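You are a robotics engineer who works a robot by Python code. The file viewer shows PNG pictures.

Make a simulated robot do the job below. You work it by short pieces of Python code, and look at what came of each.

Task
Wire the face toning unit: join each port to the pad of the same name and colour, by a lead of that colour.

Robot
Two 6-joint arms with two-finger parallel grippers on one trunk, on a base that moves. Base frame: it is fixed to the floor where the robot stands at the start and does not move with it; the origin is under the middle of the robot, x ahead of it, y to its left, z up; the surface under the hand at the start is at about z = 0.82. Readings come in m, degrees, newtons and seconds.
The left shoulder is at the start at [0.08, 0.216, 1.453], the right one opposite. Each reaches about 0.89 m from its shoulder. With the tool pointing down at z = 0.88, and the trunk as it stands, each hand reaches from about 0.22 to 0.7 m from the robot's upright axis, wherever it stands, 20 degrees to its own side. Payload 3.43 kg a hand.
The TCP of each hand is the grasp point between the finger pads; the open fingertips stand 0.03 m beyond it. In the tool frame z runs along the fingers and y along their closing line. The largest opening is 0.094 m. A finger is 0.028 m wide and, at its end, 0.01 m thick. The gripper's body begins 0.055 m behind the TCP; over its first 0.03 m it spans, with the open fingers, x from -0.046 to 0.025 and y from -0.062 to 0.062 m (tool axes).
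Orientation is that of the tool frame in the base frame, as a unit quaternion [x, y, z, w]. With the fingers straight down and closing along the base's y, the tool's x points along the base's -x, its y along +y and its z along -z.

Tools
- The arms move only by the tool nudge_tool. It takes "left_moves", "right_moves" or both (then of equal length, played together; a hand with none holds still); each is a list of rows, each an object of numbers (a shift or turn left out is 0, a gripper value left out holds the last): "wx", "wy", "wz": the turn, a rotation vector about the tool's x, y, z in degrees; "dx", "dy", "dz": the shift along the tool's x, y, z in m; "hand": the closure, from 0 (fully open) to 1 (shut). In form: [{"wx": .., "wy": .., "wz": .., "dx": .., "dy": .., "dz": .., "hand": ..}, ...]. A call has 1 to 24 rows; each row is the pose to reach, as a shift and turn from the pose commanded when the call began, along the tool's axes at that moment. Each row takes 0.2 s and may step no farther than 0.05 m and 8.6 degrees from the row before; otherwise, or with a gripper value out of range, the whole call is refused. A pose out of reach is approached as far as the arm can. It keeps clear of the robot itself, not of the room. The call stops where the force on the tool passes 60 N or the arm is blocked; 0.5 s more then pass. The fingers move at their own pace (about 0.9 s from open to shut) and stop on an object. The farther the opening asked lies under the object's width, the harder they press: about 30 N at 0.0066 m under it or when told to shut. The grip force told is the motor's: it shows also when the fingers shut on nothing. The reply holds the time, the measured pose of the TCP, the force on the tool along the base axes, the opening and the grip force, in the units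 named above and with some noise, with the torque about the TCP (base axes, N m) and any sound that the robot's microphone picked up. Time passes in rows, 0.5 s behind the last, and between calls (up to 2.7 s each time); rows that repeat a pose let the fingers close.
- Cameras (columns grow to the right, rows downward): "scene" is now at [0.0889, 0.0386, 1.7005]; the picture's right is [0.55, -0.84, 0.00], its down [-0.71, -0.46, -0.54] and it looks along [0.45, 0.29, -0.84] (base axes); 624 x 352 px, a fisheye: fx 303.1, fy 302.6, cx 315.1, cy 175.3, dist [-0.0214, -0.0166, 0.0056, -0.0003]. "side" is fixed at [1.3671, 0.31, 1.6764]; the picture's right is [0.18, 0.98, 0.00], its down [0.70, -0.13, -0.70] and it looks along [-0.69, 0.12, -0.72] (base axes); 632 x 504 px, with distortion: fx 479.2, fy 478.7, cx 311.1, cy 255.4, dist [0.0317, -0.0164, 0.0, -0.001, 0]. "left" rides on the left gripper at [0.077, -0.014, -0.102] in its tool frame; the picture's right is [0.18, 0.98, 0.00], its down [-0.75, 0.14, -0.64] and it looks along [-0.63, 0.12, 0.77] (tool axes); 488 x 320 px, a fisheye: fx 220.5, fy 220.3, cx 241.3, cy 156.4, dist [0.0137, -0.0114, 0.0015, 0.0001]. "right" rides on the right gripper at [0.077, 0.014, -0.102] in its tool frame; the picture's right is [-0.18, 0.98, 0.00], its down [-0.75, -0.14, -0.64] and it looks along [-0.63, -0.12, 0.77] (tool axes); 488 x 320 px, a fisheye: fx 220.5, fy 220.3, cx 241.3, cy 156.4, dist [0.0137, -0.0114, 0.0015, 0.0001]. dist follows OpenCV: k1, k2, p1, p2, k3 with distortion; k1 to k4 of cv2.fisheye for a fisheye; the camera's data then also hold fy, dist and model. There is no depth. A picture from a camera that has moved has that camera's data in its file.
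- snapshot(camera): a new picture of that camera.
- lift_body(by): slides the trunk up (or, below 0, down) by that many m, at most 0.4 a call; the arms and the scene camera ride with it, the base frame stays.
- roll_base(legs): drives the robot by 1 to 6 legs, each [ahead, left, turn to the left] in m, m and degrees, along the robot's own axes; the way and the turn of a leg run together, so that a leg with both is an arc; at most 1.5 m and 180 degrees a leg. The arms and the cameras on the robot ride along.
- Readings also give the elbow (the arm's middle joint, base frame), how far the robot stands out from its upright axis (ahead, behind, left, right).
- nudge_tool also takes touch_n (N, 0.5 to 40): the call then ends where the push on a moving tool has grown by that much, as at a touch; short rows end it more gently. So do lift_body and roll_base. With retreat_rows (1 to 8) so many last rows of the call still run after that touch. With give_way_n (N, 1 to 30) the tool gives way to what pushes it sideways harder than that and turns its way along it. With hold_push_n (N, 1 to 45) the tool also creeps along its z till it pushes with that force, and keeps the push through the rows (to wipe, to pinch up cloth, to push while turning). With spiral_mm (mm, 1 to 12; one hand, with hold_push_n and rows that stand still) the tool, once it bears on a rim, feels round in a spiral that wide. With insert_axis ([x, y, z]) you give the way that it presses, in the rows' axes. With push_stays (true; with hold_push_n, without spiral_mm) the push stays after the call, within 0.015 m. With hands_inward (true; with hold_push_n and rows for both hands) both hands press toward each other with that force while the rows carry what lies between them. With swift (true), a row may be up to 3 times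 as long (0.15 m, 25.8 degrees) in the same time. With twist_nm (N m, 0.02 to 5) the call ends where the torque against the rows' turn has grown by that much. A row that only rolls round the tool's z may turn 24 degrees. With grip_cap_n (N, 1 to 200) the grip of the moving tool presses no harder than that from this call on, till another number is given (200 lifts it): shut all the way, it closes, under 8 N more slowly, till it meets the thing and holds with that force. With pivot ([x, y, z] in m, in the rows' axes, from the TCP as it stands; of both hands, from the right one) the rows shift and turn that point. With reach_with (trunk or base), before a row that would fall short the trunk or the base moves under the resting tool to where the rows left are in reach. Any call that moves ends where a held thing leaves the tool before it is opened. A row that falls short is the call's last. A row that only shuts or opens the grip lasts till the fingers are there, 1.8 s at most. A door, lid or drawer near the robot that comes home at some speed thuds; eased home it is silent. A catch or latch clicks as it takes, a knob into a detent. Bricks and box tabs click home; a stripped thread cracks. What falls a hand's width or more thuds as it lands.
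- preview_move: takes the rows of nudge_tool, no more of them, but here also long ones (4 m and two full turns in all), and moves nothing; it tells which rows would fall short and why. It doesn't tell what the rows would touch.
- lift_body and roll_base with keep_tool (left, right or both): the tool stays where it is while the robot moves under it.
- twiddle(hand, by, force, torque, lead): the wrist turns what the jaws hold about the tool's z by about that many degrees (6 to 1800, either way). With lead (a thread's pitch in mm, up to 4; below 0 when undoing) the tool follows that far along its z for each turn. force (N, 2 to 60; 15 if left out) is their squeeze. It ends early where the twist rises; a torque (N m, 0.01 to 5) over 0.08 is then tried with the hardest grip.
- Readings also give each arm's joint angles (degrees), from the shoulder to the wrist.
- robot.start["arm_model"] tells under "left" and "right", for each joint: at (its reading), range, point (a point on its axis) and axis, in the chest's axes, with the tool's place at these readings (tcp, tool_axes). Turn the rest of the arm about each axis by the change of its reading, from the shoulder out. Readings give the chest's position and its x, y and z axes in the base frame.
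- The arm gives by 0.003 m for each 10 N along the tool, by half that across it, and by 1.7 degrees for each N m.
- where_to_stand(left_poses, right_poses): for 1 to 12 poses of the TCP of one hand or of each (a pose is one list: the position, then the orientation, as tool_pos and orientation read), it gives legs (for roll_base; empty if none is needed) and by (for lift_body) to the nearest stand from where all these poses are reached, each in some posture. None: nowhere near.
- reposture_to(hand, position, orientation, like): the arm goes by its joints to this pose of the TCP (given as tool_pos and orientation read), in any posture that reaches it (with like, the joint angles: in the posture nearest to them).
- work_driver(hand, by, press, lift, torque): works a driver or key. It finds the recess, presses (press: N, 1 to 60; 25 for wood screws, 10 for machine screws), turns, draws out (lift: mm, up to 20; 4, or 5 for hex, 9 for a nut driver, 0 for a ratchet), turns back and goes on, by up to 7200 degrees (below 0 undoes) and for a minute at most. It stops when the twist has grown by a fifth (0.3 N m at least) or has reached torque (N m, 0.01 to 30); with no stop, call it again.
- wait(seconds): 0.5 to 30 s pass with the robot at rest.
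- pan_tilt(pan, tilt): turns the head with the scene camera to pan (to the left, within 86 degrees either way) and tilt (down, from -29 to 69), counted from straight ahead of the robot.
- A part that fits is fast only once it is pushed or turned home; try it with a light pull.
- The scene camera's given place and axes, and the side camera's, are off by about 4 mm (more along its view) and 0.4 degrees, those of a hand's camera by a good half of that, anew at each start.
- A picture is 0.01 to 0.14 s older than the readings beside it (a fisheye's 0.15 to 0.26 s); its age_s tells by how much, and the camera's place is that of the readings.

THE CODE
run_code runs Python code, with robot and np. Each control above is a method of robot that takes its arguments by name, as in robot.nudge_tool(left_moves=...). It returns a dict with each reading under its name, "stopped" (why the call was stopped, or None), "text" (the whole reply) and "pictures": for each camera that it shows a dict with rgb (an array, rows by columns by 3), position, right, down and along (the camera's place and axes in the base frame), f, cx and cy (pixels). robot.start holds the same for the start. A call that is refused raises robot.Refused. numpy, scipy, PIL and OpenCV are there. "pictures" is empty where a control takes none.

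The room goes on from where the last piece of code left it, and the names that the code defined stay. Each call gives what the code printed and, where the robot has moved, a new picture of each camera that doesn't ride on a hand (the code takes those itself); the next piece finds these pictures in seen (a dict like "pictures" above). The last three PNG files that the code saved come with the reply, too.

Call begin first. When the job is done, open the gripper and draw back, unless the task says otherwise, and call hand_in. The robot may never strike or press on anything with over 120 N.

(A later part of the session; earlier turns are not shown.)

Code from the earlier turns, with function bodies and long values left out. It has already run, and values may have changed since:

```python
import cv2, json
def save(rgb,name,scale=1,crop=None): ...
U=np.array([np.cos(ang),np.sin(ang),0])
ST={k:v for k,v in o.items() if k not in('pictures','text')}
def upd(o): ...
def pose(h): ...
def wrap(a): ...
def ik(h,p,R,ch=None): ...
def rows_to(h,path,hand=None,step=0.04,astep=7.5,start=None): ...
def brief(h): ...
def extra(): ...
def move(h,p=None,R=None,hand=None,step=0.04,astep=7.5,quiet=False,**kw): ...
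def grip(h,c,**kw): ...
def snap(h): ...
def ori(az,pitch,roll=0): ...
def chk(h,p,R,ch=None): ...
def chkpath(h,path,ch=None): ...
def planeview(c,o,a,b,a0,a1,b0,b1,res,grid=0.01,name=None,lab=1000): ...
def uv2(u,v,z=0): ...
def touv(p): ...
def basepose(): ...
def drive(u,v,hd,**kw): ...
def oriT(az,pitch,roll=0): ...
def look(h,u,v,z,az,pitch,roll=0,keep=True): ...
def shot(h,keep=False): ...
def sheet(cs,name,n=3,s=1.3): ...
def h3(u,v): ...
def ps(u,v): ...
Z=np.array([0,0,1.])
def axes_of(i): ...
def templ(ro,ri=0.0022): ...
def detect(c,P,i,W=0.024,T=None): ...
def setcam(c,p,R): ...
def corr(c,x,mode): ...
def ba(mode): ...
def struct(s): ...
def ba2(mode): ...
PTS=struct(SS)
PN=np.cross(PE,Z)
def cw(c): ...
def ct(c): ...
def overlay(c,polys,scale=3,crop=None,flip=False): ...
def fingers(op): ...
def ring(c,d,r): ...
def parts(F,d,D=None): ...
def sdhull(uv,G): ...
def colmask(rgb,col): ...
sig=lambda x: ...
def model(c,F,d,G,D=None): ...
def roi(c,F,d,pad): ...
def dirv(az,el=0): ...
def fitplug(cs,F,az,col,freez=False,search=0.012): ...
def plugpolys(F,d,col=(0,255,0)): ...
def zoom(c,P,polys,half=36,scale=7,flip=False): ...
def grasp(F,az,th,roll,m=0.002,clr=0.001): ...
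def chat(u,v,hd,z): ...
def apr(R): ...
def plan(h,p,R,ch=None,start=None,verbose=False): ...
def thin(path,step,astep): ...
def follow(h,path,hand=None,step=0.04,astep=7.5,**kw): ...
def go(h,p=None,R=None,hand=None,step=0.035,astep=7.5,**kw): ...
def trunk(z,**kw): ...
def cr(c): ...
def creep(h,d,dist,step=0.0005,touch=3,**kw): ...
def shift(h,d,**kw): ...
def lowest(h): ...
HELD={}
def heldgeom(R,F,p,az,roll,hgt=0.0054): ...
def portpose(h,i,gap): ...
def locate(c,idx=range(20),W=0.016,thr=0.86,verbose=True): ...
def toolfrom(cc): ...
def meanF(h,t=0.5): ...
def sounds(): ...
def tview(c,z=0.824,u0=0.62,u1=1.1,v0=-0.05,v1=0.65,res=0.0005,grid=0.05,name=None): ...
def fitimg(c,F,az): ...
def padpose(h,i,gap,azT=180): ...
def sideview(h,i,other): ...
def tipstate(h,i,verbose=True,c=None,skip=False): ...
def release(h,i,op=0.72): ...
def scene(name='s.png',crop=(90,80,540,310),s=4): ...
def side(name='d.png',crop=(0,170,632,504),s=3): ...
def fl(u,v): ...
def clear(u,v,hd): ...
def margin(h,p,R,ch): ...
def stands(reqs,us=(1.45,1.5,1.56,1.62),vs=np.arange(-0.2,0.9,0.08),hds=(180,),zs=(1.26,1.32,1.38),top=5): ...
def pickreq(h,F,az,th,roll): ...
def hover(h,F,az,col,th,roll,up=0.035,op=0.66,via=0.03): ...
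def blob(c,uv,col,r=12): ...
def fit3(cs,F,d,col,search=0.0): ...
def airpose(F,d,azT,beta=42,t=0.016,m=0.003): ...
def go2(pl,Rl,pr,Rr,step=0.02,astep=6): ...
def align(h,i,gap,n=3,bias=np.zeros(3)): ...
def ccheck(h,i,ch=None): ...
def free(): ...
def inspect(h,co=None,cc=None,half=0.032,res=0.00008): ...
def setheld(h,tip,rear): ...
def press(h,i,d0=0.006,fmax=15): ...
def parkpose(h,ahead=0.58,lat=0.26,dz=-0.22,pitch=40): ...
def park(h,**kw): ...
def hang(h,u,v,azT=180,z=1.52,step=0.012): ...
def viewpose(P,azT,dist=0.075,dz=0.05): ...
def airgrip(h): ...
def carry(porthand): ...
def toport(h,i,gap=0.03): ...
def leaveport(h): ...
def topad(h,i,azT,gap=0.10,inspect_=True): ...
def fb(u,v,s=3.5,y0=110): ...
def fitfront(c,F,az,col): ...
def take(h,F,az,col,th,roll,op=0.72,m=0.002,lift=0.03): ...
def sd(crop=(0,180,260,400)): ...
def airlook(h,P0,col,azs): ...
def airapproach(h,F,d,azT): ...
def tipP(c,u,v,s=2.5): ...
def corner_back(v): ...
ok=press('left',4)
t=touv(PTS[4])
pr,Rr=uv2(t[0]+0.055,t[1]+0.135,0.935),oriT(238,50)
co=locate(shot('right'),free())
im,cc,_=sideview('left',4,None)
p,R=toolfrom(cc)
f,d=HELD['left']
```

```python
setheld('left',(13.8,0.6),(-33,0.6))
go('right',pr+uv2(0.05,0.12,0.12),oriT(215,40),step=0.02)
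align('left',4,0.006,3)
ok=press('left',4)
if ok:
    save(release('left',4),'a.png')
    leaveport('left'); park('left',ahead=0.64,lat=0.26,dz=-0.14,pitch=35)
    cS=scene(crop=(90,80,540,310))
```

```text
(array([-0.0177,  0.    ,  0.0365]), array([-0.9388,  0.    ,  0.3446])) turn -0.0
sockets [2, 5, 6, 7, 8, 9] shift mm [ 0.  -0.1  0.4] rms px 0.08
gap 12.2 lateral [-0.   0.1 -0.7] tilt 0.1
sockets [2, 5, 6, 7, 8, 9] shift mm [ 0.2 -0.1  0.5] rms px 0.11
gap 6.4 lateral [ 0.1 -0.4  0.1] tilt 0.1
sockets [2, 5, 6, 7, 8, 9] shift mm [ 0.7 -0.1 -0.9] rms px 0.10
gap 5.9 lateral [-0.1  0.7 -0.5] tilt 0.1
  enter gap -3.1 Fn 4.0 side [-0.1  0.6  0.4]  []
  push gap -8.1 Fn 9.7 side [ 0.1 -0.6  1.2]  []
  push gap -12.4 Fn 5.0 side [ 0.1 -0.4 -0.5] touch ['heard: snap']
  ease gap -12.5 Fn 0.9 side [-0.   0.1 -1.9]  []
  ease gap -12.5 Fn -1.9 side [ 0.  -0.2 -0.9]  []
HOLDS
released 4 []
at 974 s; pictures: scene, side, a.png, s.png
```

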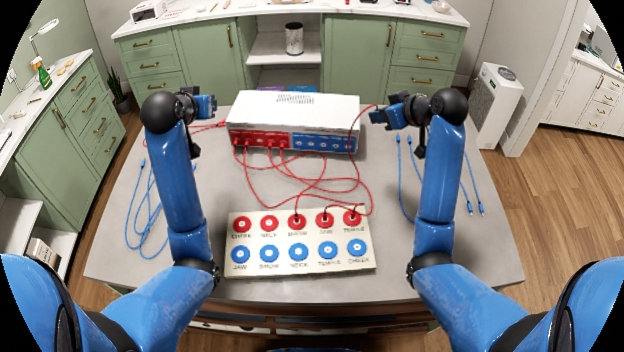

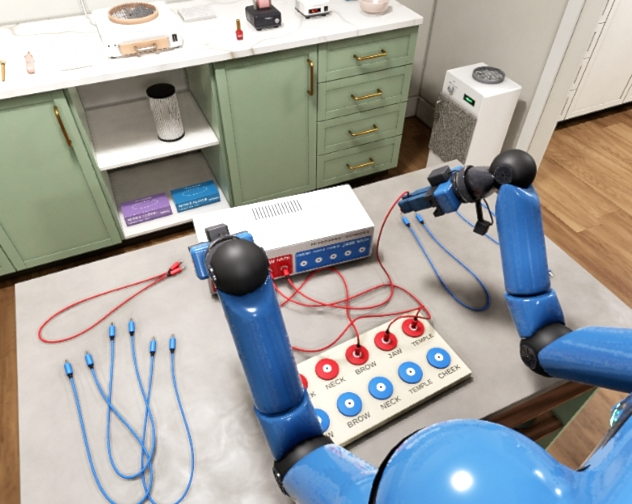

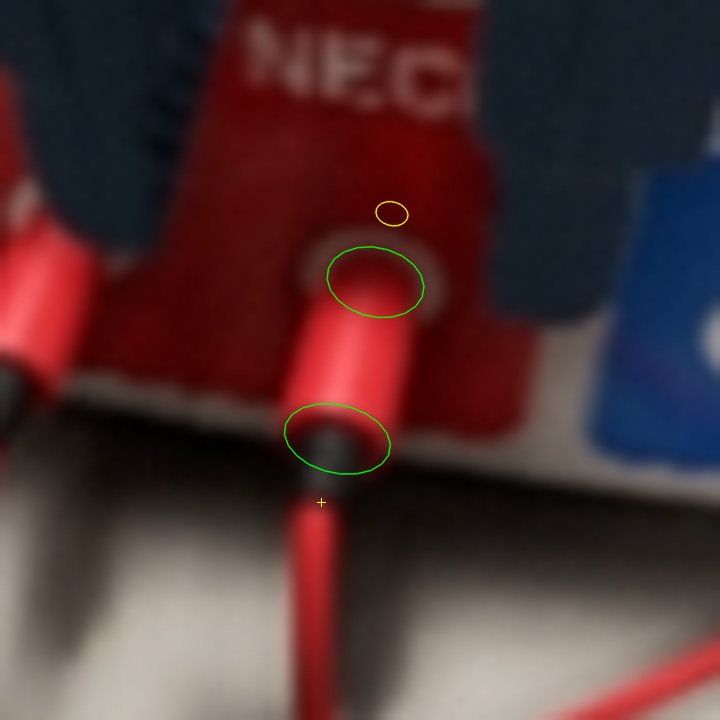

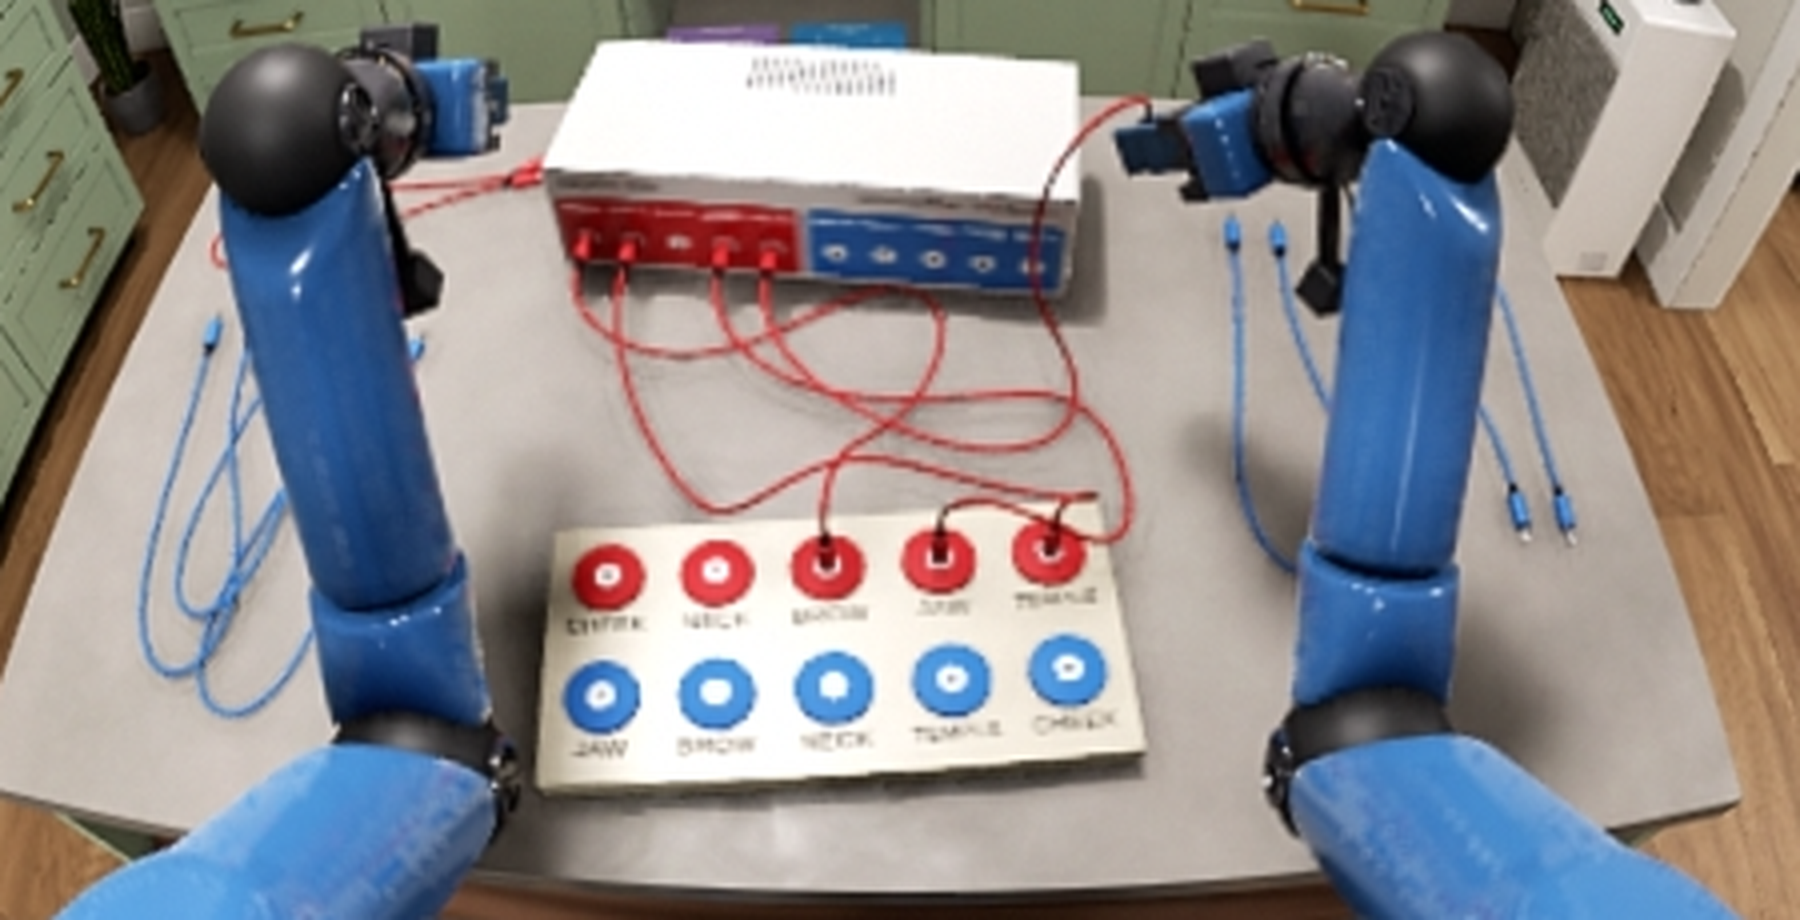

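```python
trunk(1.35); drive(1.47,0.12,180)
go('right',uv2(0.76,0.10,1.15),oriT(190,38),step=0.02)
go('right',uv2(0.78,0.08,1.01),oriT(190,47),step=0.015)
p,R=padpose('right',11,0.11,180); go('right',p,R,step=0.012)
def padview(h,i,azT):
    o='left' if h=='right' else 'right'; s=1 if h=='left' else -1; p=pose(h)[0]
    t=touv(PTS[i]); a=azT+s*72; fw=np.array([np.cos(np.radians(a)),np.sin(np.radians(a))]); 
    side_=np.array([np.cos(np.radians(azT)),np.sin(np.radians(azT))])
    q=t[:2]-fw*0.075+side_*0.055; pr,Rr=uv2(q[0],q[1],p[2]+0.005),oriT(a-s*8,46); print(chk(o,pr,Rr))
    go(o,pr+Z*0.03+uv2(0,0.04*s),Rr,hand=0.9); go(o,pr,Rr)
    co=locate(shot(o),free()); im,cc,_=sideview(h,i,None)
    save(np.hstack([inspect(h,co,cc),cv2.resize(im,(625,625))]),'a.png'); save(np.hstack([cc['rgb'][::-1,::-1],co['rgb'][::-1,::-1]]),'b.png',1.8)
ccheck('right',11); padview('right',11,180)
```

```text
>> stops so far: 1
base [   1.472    0.114 -179.879] odo [1.4053, 0.4608, -166.4] chest [1.4042, 0.4574, 1.3474] stop None
at depth (np.float64(34.9), array([-23.,  -8.,   0., 112., -17., -65.,  25.])) hover (np.float64(24.7), array([-23.,  -5.,   0., 122., -16., -77.,  21.]))
(np.float64(23.7), array([-16.,  17.,   0., 107.,  31., -91., -38.]))
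sockets [17] shift mm [-0.1  0.3  0.5] rms px 0.01
no sockets seen
gap 110.6 lateral [0.4 0.2 0. ] tilt 0.2
right view dist 0.196 off-normal 22
at 992 s; pictures: scene, side, a.png, b.png
```

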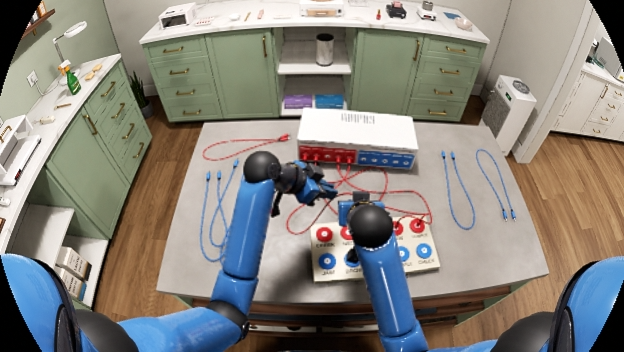

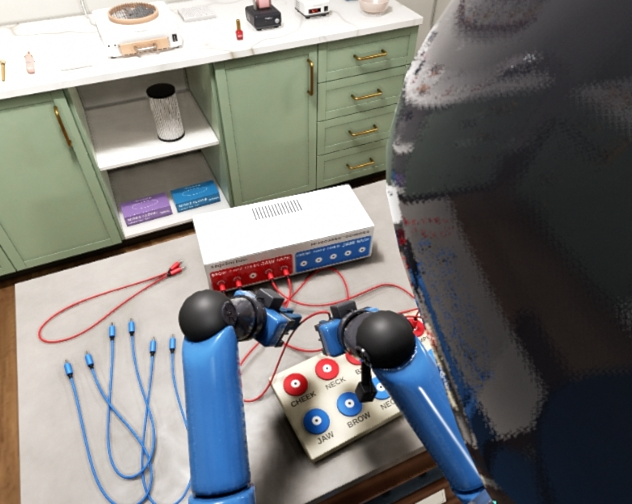

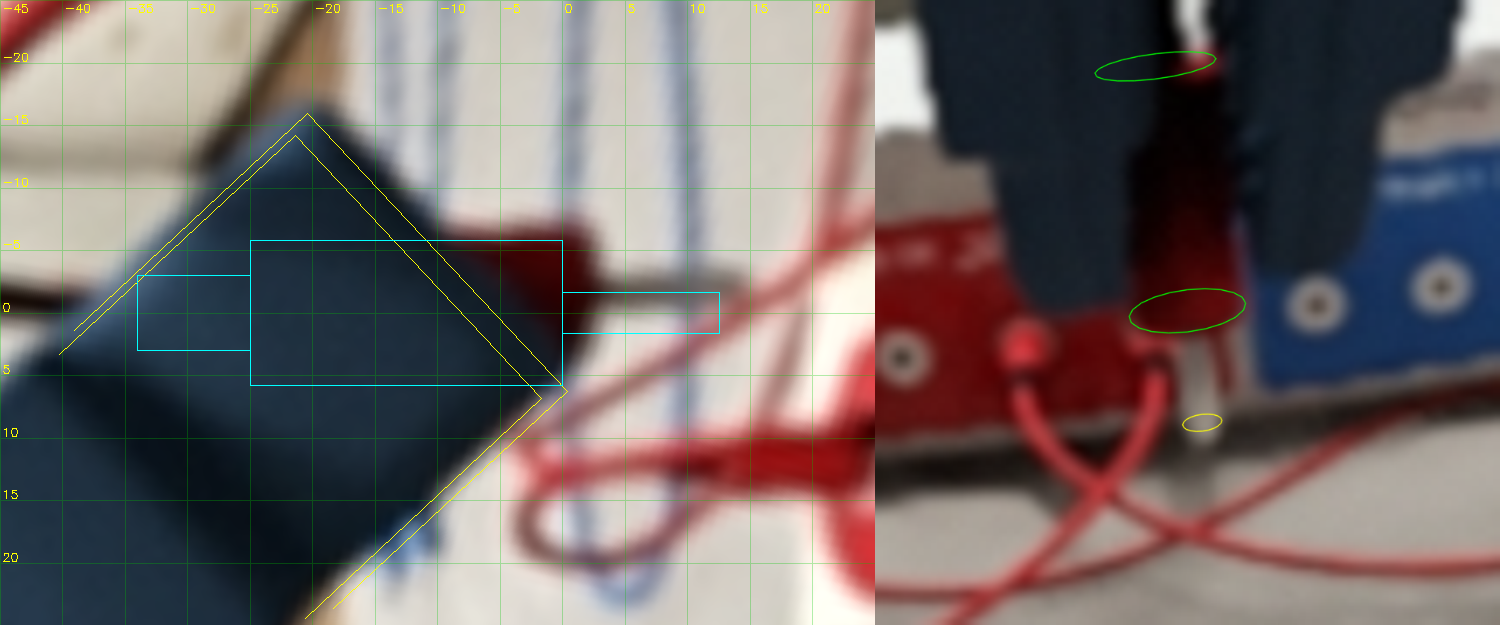

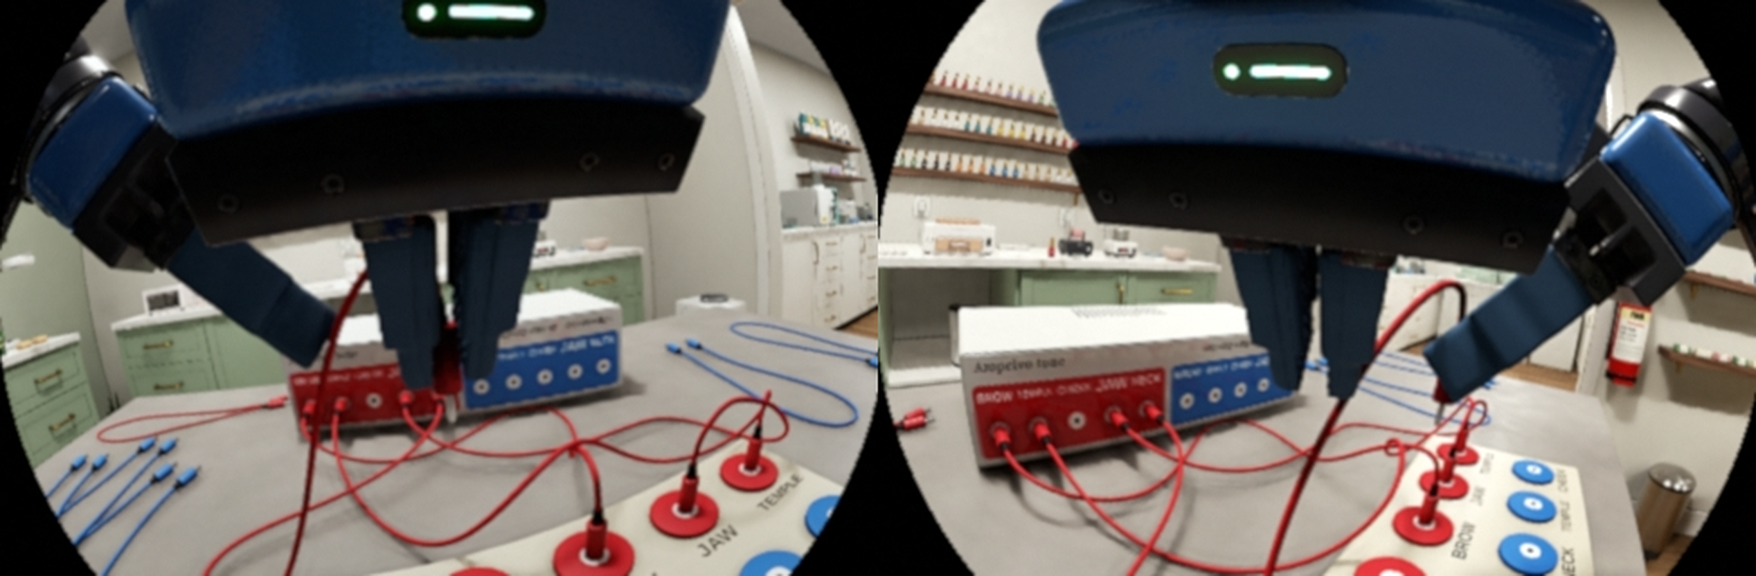

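```python
setheld('right',(14.0,-1.2),(-33,0.0))
go('left',pose('left')[0]+uv2(0,-0.04,0.0),step=0.02)
p,R=padpose('right',11,0.012,180); go('right',p,R,step=0.012)
go('left',pose('left')[0]+uv2(0.0,0.0,-0.07),step=0.02)
align('right',11,0.005,3)
im,cc,co=sideview('right',11,'left'); save(im,'a.png'); save(np.hstack([cc['rgb'][::-1,::-1],co['rgb'][::-1,::-1]]),'b.png',1.8)
```

```text
(array([0.0111, 0.    , 0.0396]), array([0.6631, 0.    , 0.7485])) turn -1.5
sockets [10, 11, 17, 18] shift mm [-0.2  0.3 -0.1] rms px 0.11
gap 11.6 lateral [-0.  -1.2  0. ] tilt 0.2
sockets [10, 11, 17, 18] shift mm [ 0.2  1.  -1.2] rms px 0.18
gap 5.5 lateral [-0.8  0.5  0. ] tilt 0.2
sockets [10, 11, 17, 18] shift mm [-0.2  0.5 -1.3] rms px 0.18
gap 4.2 lateral [ 0.2 -0.3  0. ] tilt 0.2
sockets [10, 11, 17, 18] shift mm [-0.1  1.9 -0.8] rms px 0.15
gap 5.0 lateral [ 0.  -0.2  0. ] tilt 0.2
sockets [10, 11, 16, 17] shift mm [1.2 1.1 0.5] rms px 0.21
at 1002 s; pictures: scene, side, a.png, b.png
```

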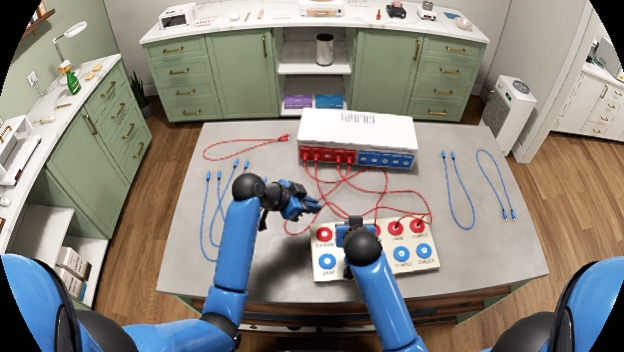

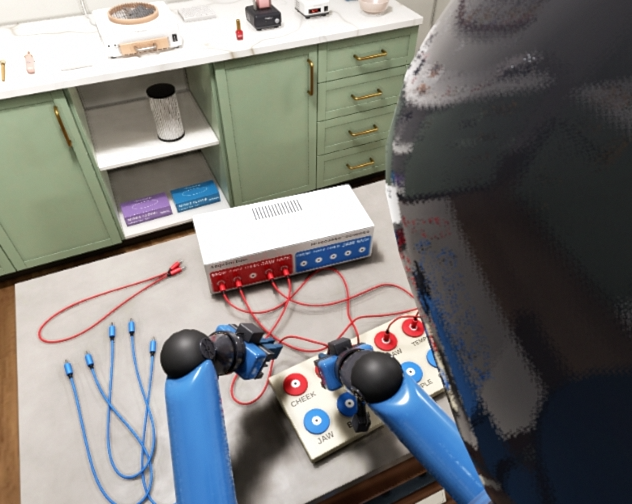

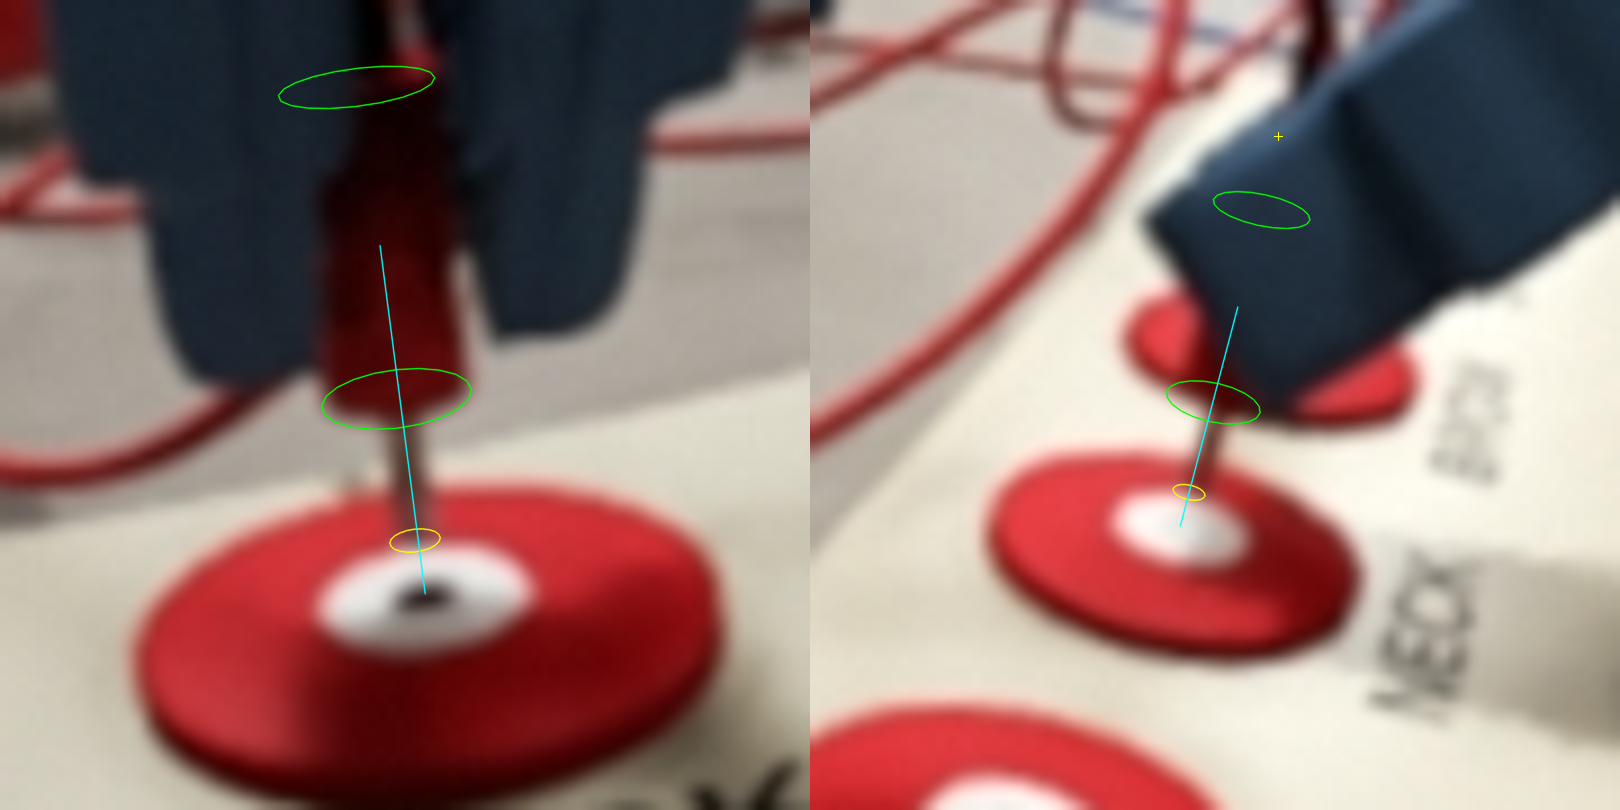

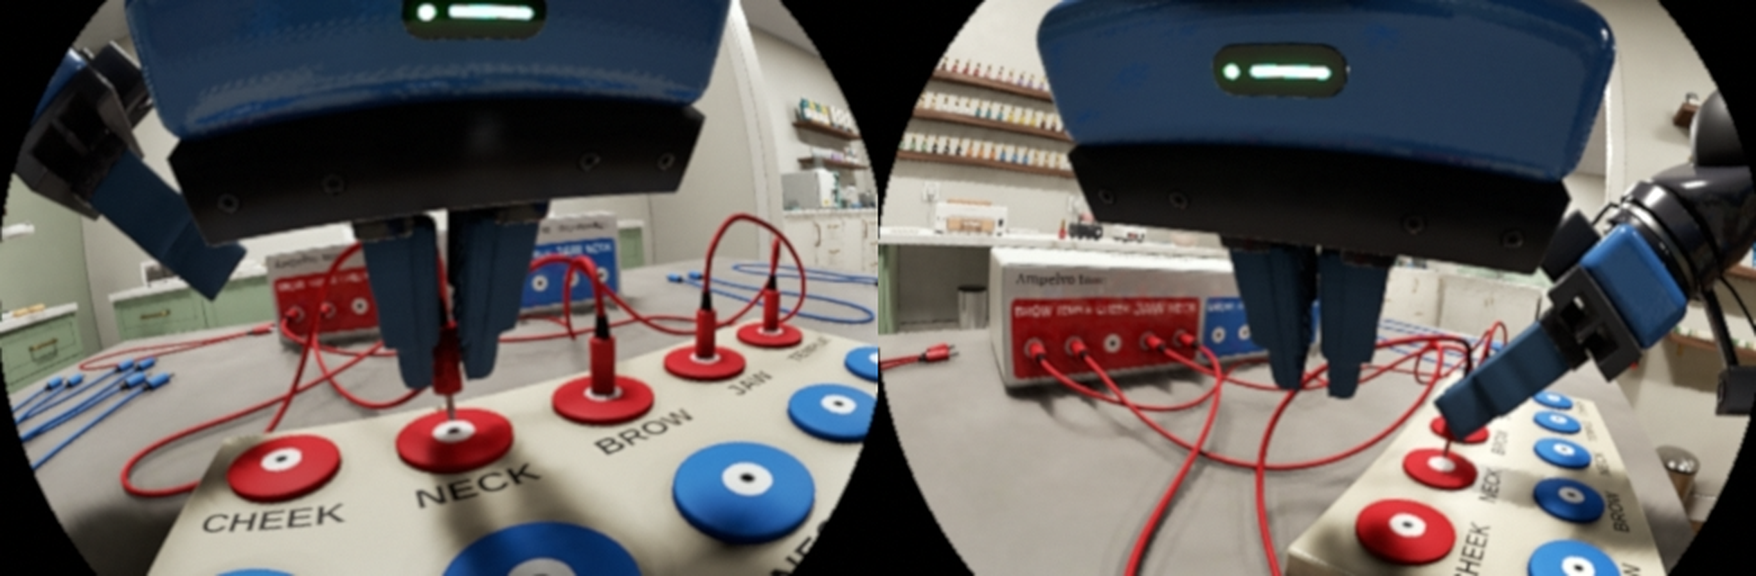

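```python
shift('right',-U*0.0005)
ok=press('right',11)
def leavepad(h):
    p,R=pose(h); go(h,p+uv2(0.015,0,0.07),R,step=0.02)
if ok:
    save(release('right',11),'a.png'); leavepad('right')
    go('left',pose('left')[0]+uv2(0,-0.03,0.10),step=0.025)
    trunk(1.42); park('left'); park('right'); cS=scene(crop=(140,100,590,330))
```

```text
enter gap -3.3 Fn 2.2 side [0.5 0.2 0. ]  []
  push gap -8.8 Fn 7.8 side [0.4 0.9 0. ]  []
  push gap -13.6 Fn 12.6 side [0.2 1.4 0. ]  ['heard: snap']
  ease gap -13.6 Fn 6.6 side [-0.5  0.8  0. ]  []
  ease gap -13.8 Fn 1.4 side [-0.4  0.1  0. ]  []
  ease gap -13.7 Fn -1.5 side [ 0.1 -0.2  0. ]  []
HOLDS
released 11 []
at 1036 s; pictures: scene, side, a.png, s.png
```

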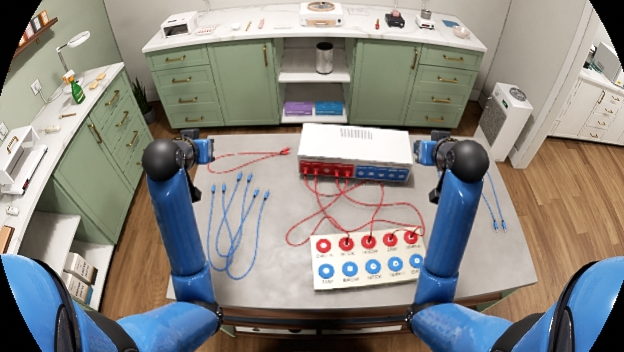

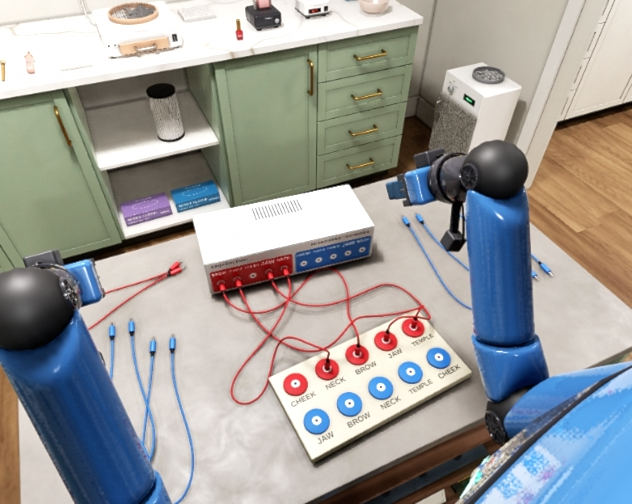

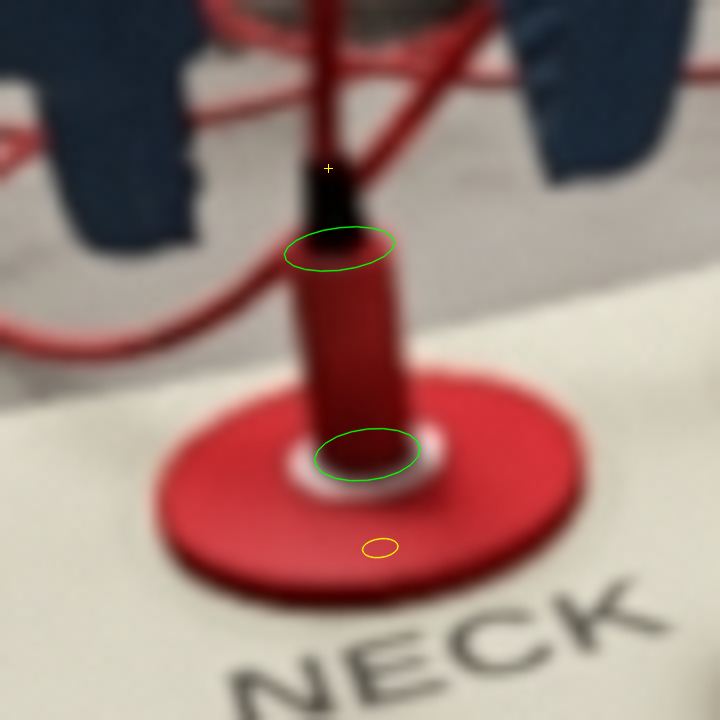

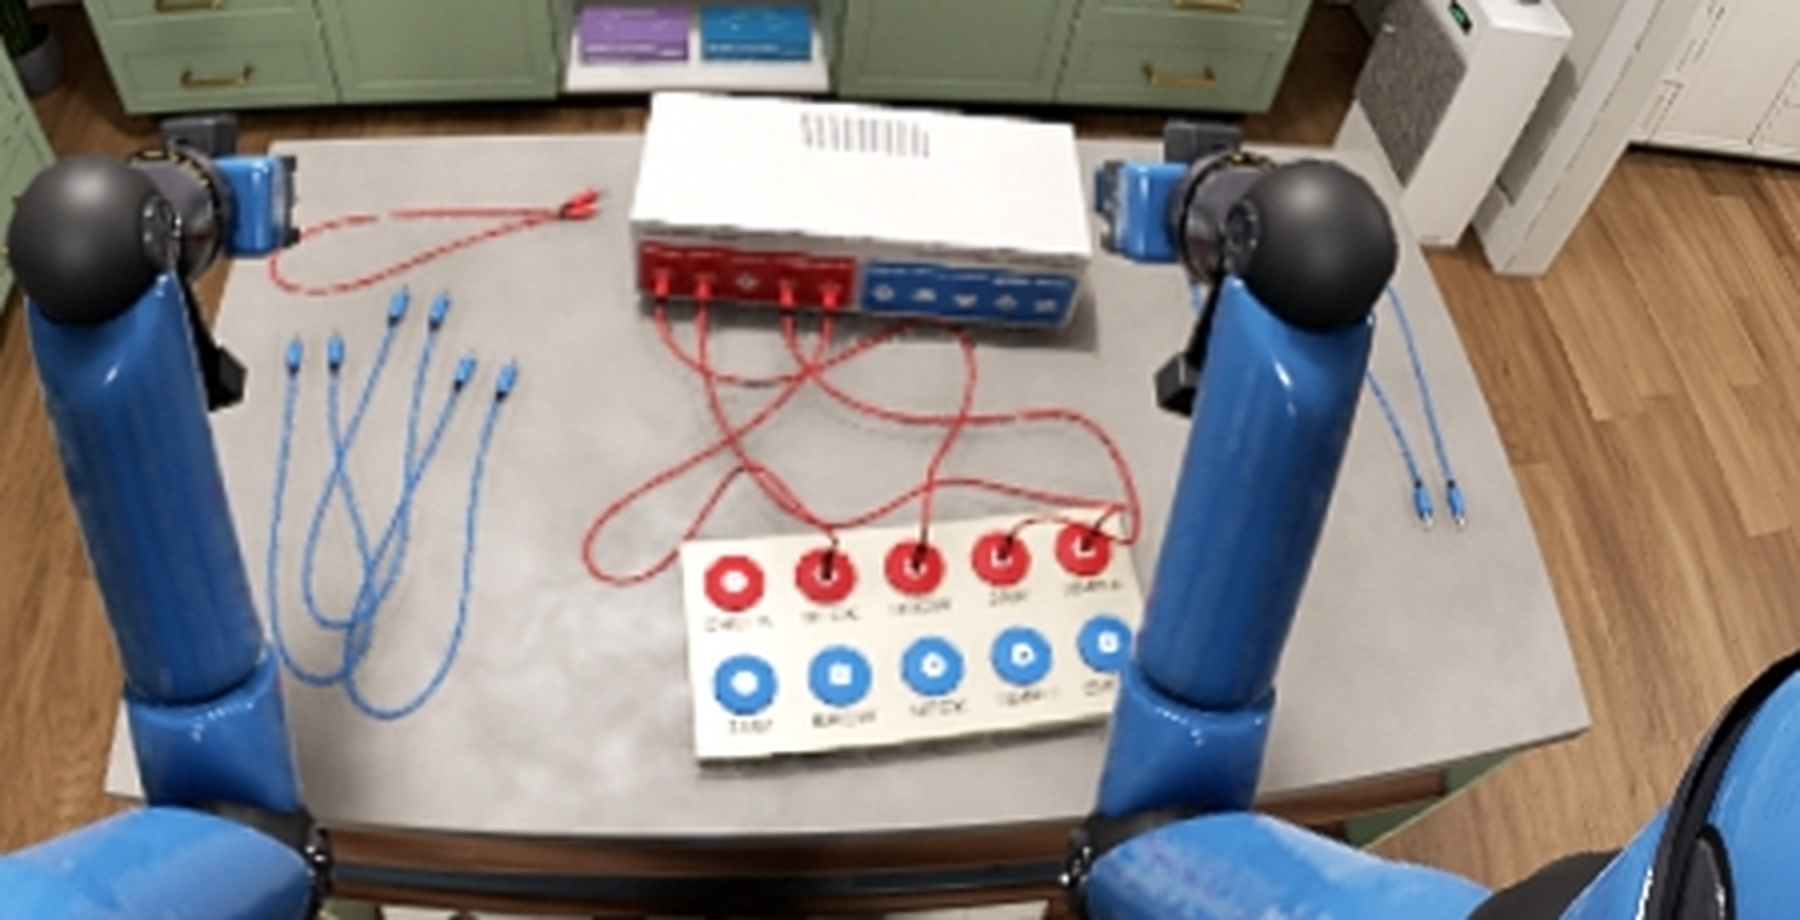

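```python
def corner_go(u=0.85):
    drive(1.58,basepose()[1],180)
    for a in [(1.58,-0.68,180),(1.58,-0.68,90),(u,-0.67,90)]:
        if ST['stopped']: raise RuntimeError('blocked')
        drive(*a)
corner_go(0.84); trunk(1.38)
go('left',uv2(0.545,0.02,0.97),oriT(95,75),hand=0.3); go('left',uv2(0.545,0.01,0.915),oriT(95,80))
c1=cr(shot('left')); save(c1['rgb'][::-1,::-1][110:],'a.png',3.5)
save(tview(c1,0.8265,0.48,0.62,-0.14,0.04,0.00015,0.01),'b.png')
```

```text
>> stops so far: 1
base [  1.582   0.116 179.986] odo [1.5087, 0.4875, -166.3] chest [1.5106, 0.4852, 1.4205] stop None
  >> stops so far: 1
base [   1.581   -0.677 -179.719] odo [1.6987, -0.2853, -166.2] chest [1.6957, -0.2864, 1.421] stop None
  >> stops so far: 1
base [ 1.582 -0.682 89.515] odo [1.6952, -0.2913, 103.3] chest [1.6975, -0.2905, 1.4208] stop None
  >> stops so far: 1
base [ 0.85  -0.667 89.697] odo [0.9832, -0.4518, 103.4] chest [0.9835, -0.4488, 1.4204] stop None
at 1055 s; pictures: scene, side, a.png, b.png
```

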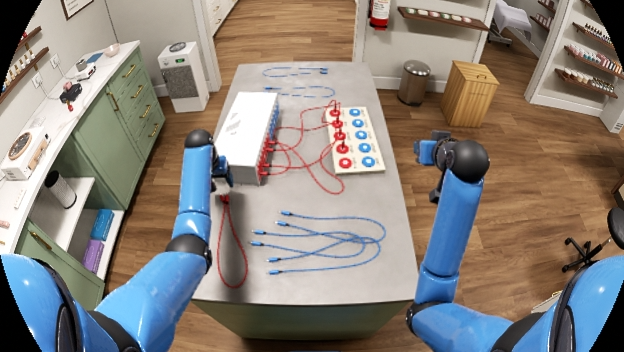

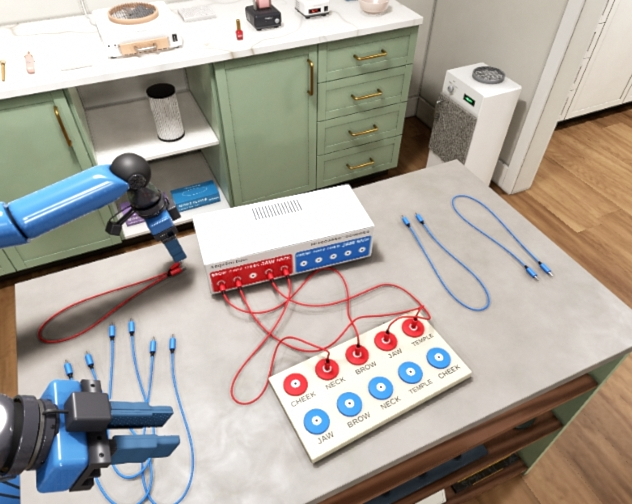

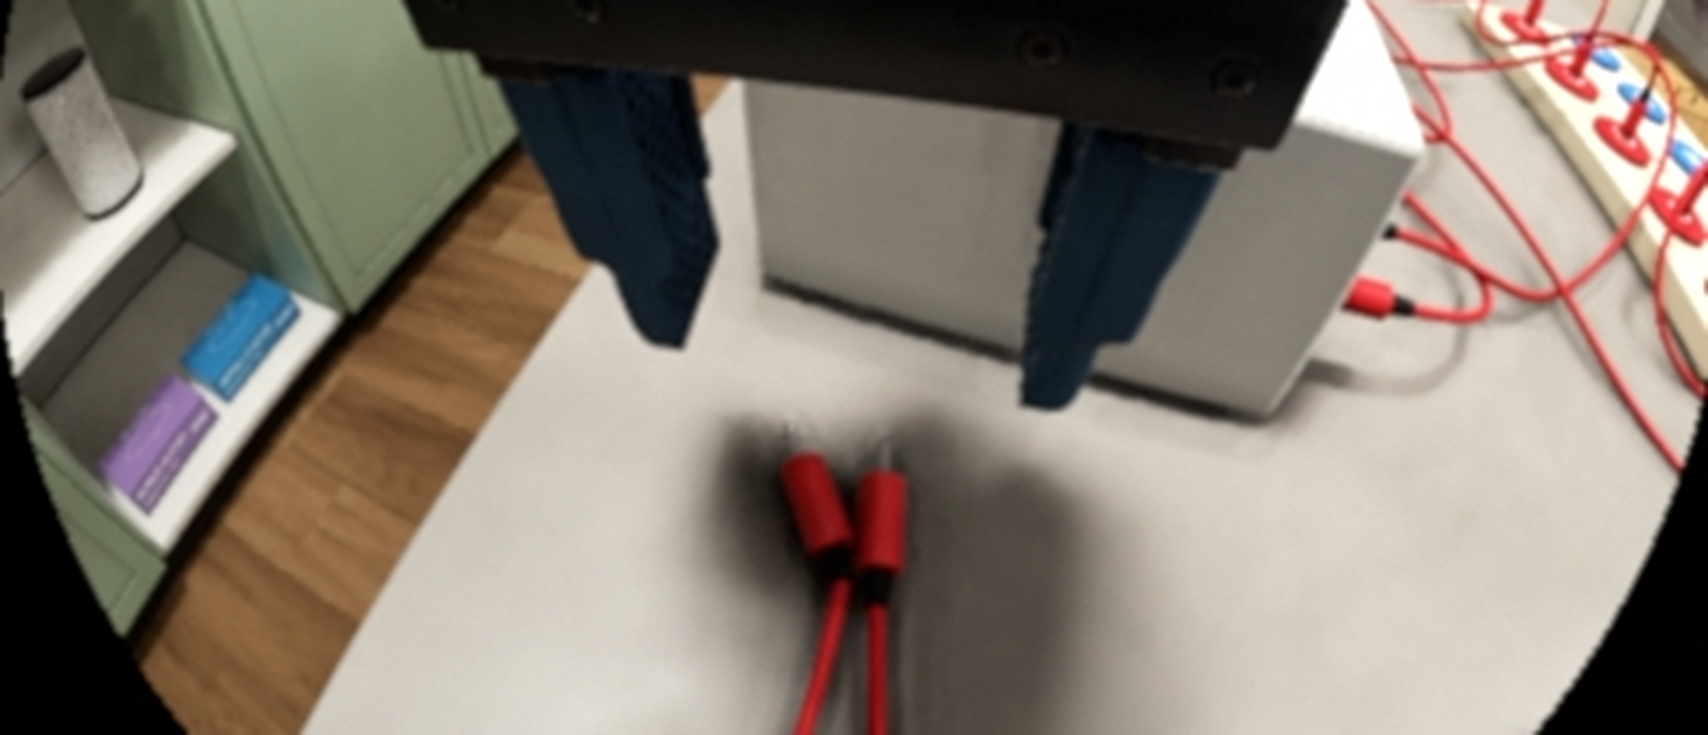

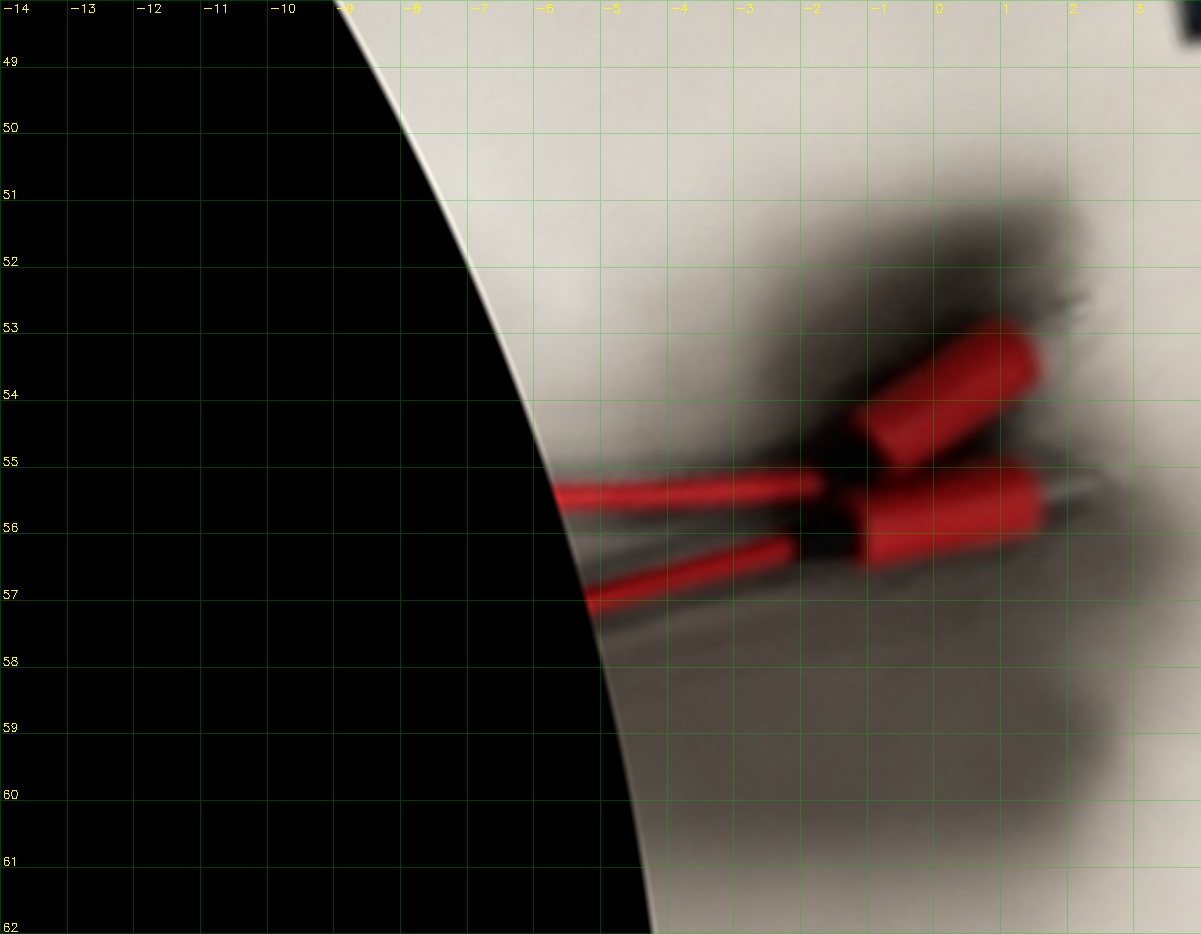

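```python
go('left',uv2(0.58,-0.09,0.93),oriT(97,85),hand=1.0)
c1=cr(shot('left')); save(tview(c1,0.823,0.52,0.66,-0.20,0.04,0.0002,0.01),'b.png')
print(chk('left',uv2(0.58,-0.14,0.851),oriT(97,89.9)))
```

```text
(np.float64(15.8), array([  7.,  15.,   0.,  84.,  -0., -99.,   0.]))
at 1057 s; pictures: scene, side, b.png
```

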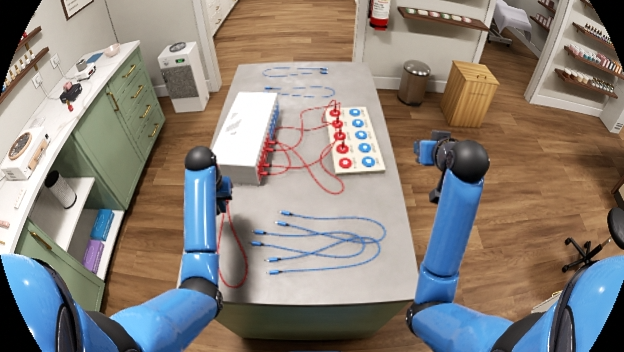

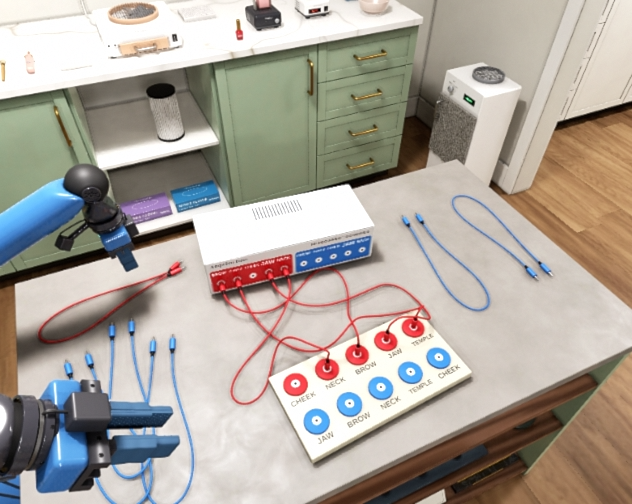

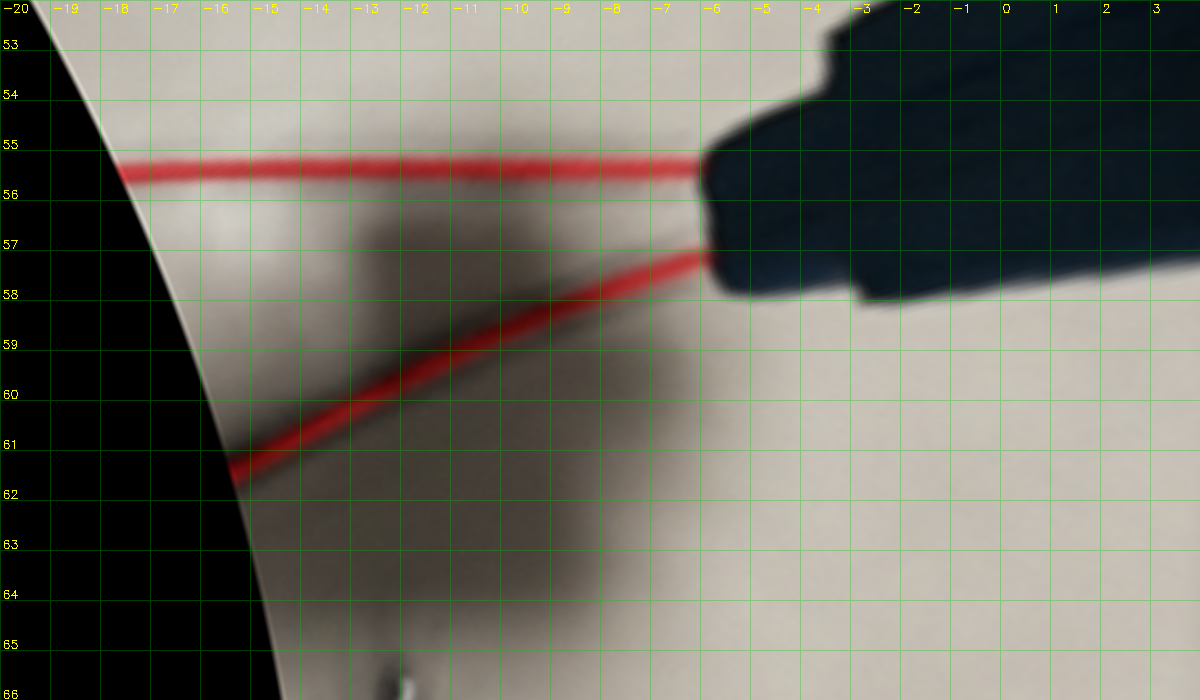

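```python
R=oriT(97,89.9)
go('left',uv2(0.576,-0.125,0.875),R,step=0.02); go('left',uv2(0.576,-0.125,0.855),R,step=0.007)
creep('left',-Z,0.008,0.0005,3); print(lowest('left'),ST['stopped']); shift('left',Z*0.0009)
shift('left',uv2(-0.009,0.070),step=0.005); print(ST['left_wrist_force'])
rows=[{'hand':c} for c in np.linspace(0.95,0.62,9).tolist()]; upd(robot.nudge_tool(left_moves=rows)); brief('left')
upd(robot.nudge_tool(left_moves=[{'hand':0.8},{'hand':0.8}]))
shift('left',Z*0.03,step=0.01)
go('left',uv2(0.56,0.0,0.92),oriT(95,80),hand=0.3)
c1=cr(shot('left')); save(tview(c1,0.8265,0.48,0.64,-0.08,0.06,0.00018,0.01),'b.png')
```

```text
0.8201769987185971 stopped in row 11 (left hand): the force on the tool changed by as much as was asked; the commanded pose now lies on the row's line, as far along as the tool got
[0.6, 0.5, -0.5]
left t 1068.2 pos [0.566, 0.0816, 0.85] F [-0.3, 0.0, -0.4] open 0.036 grip 0.1 q [7.2, 31.3, 0.0, 59.1, 0.1, -90.5, 0.4] stop: None
at 1072 s; pictures: scene, side, b.png
```

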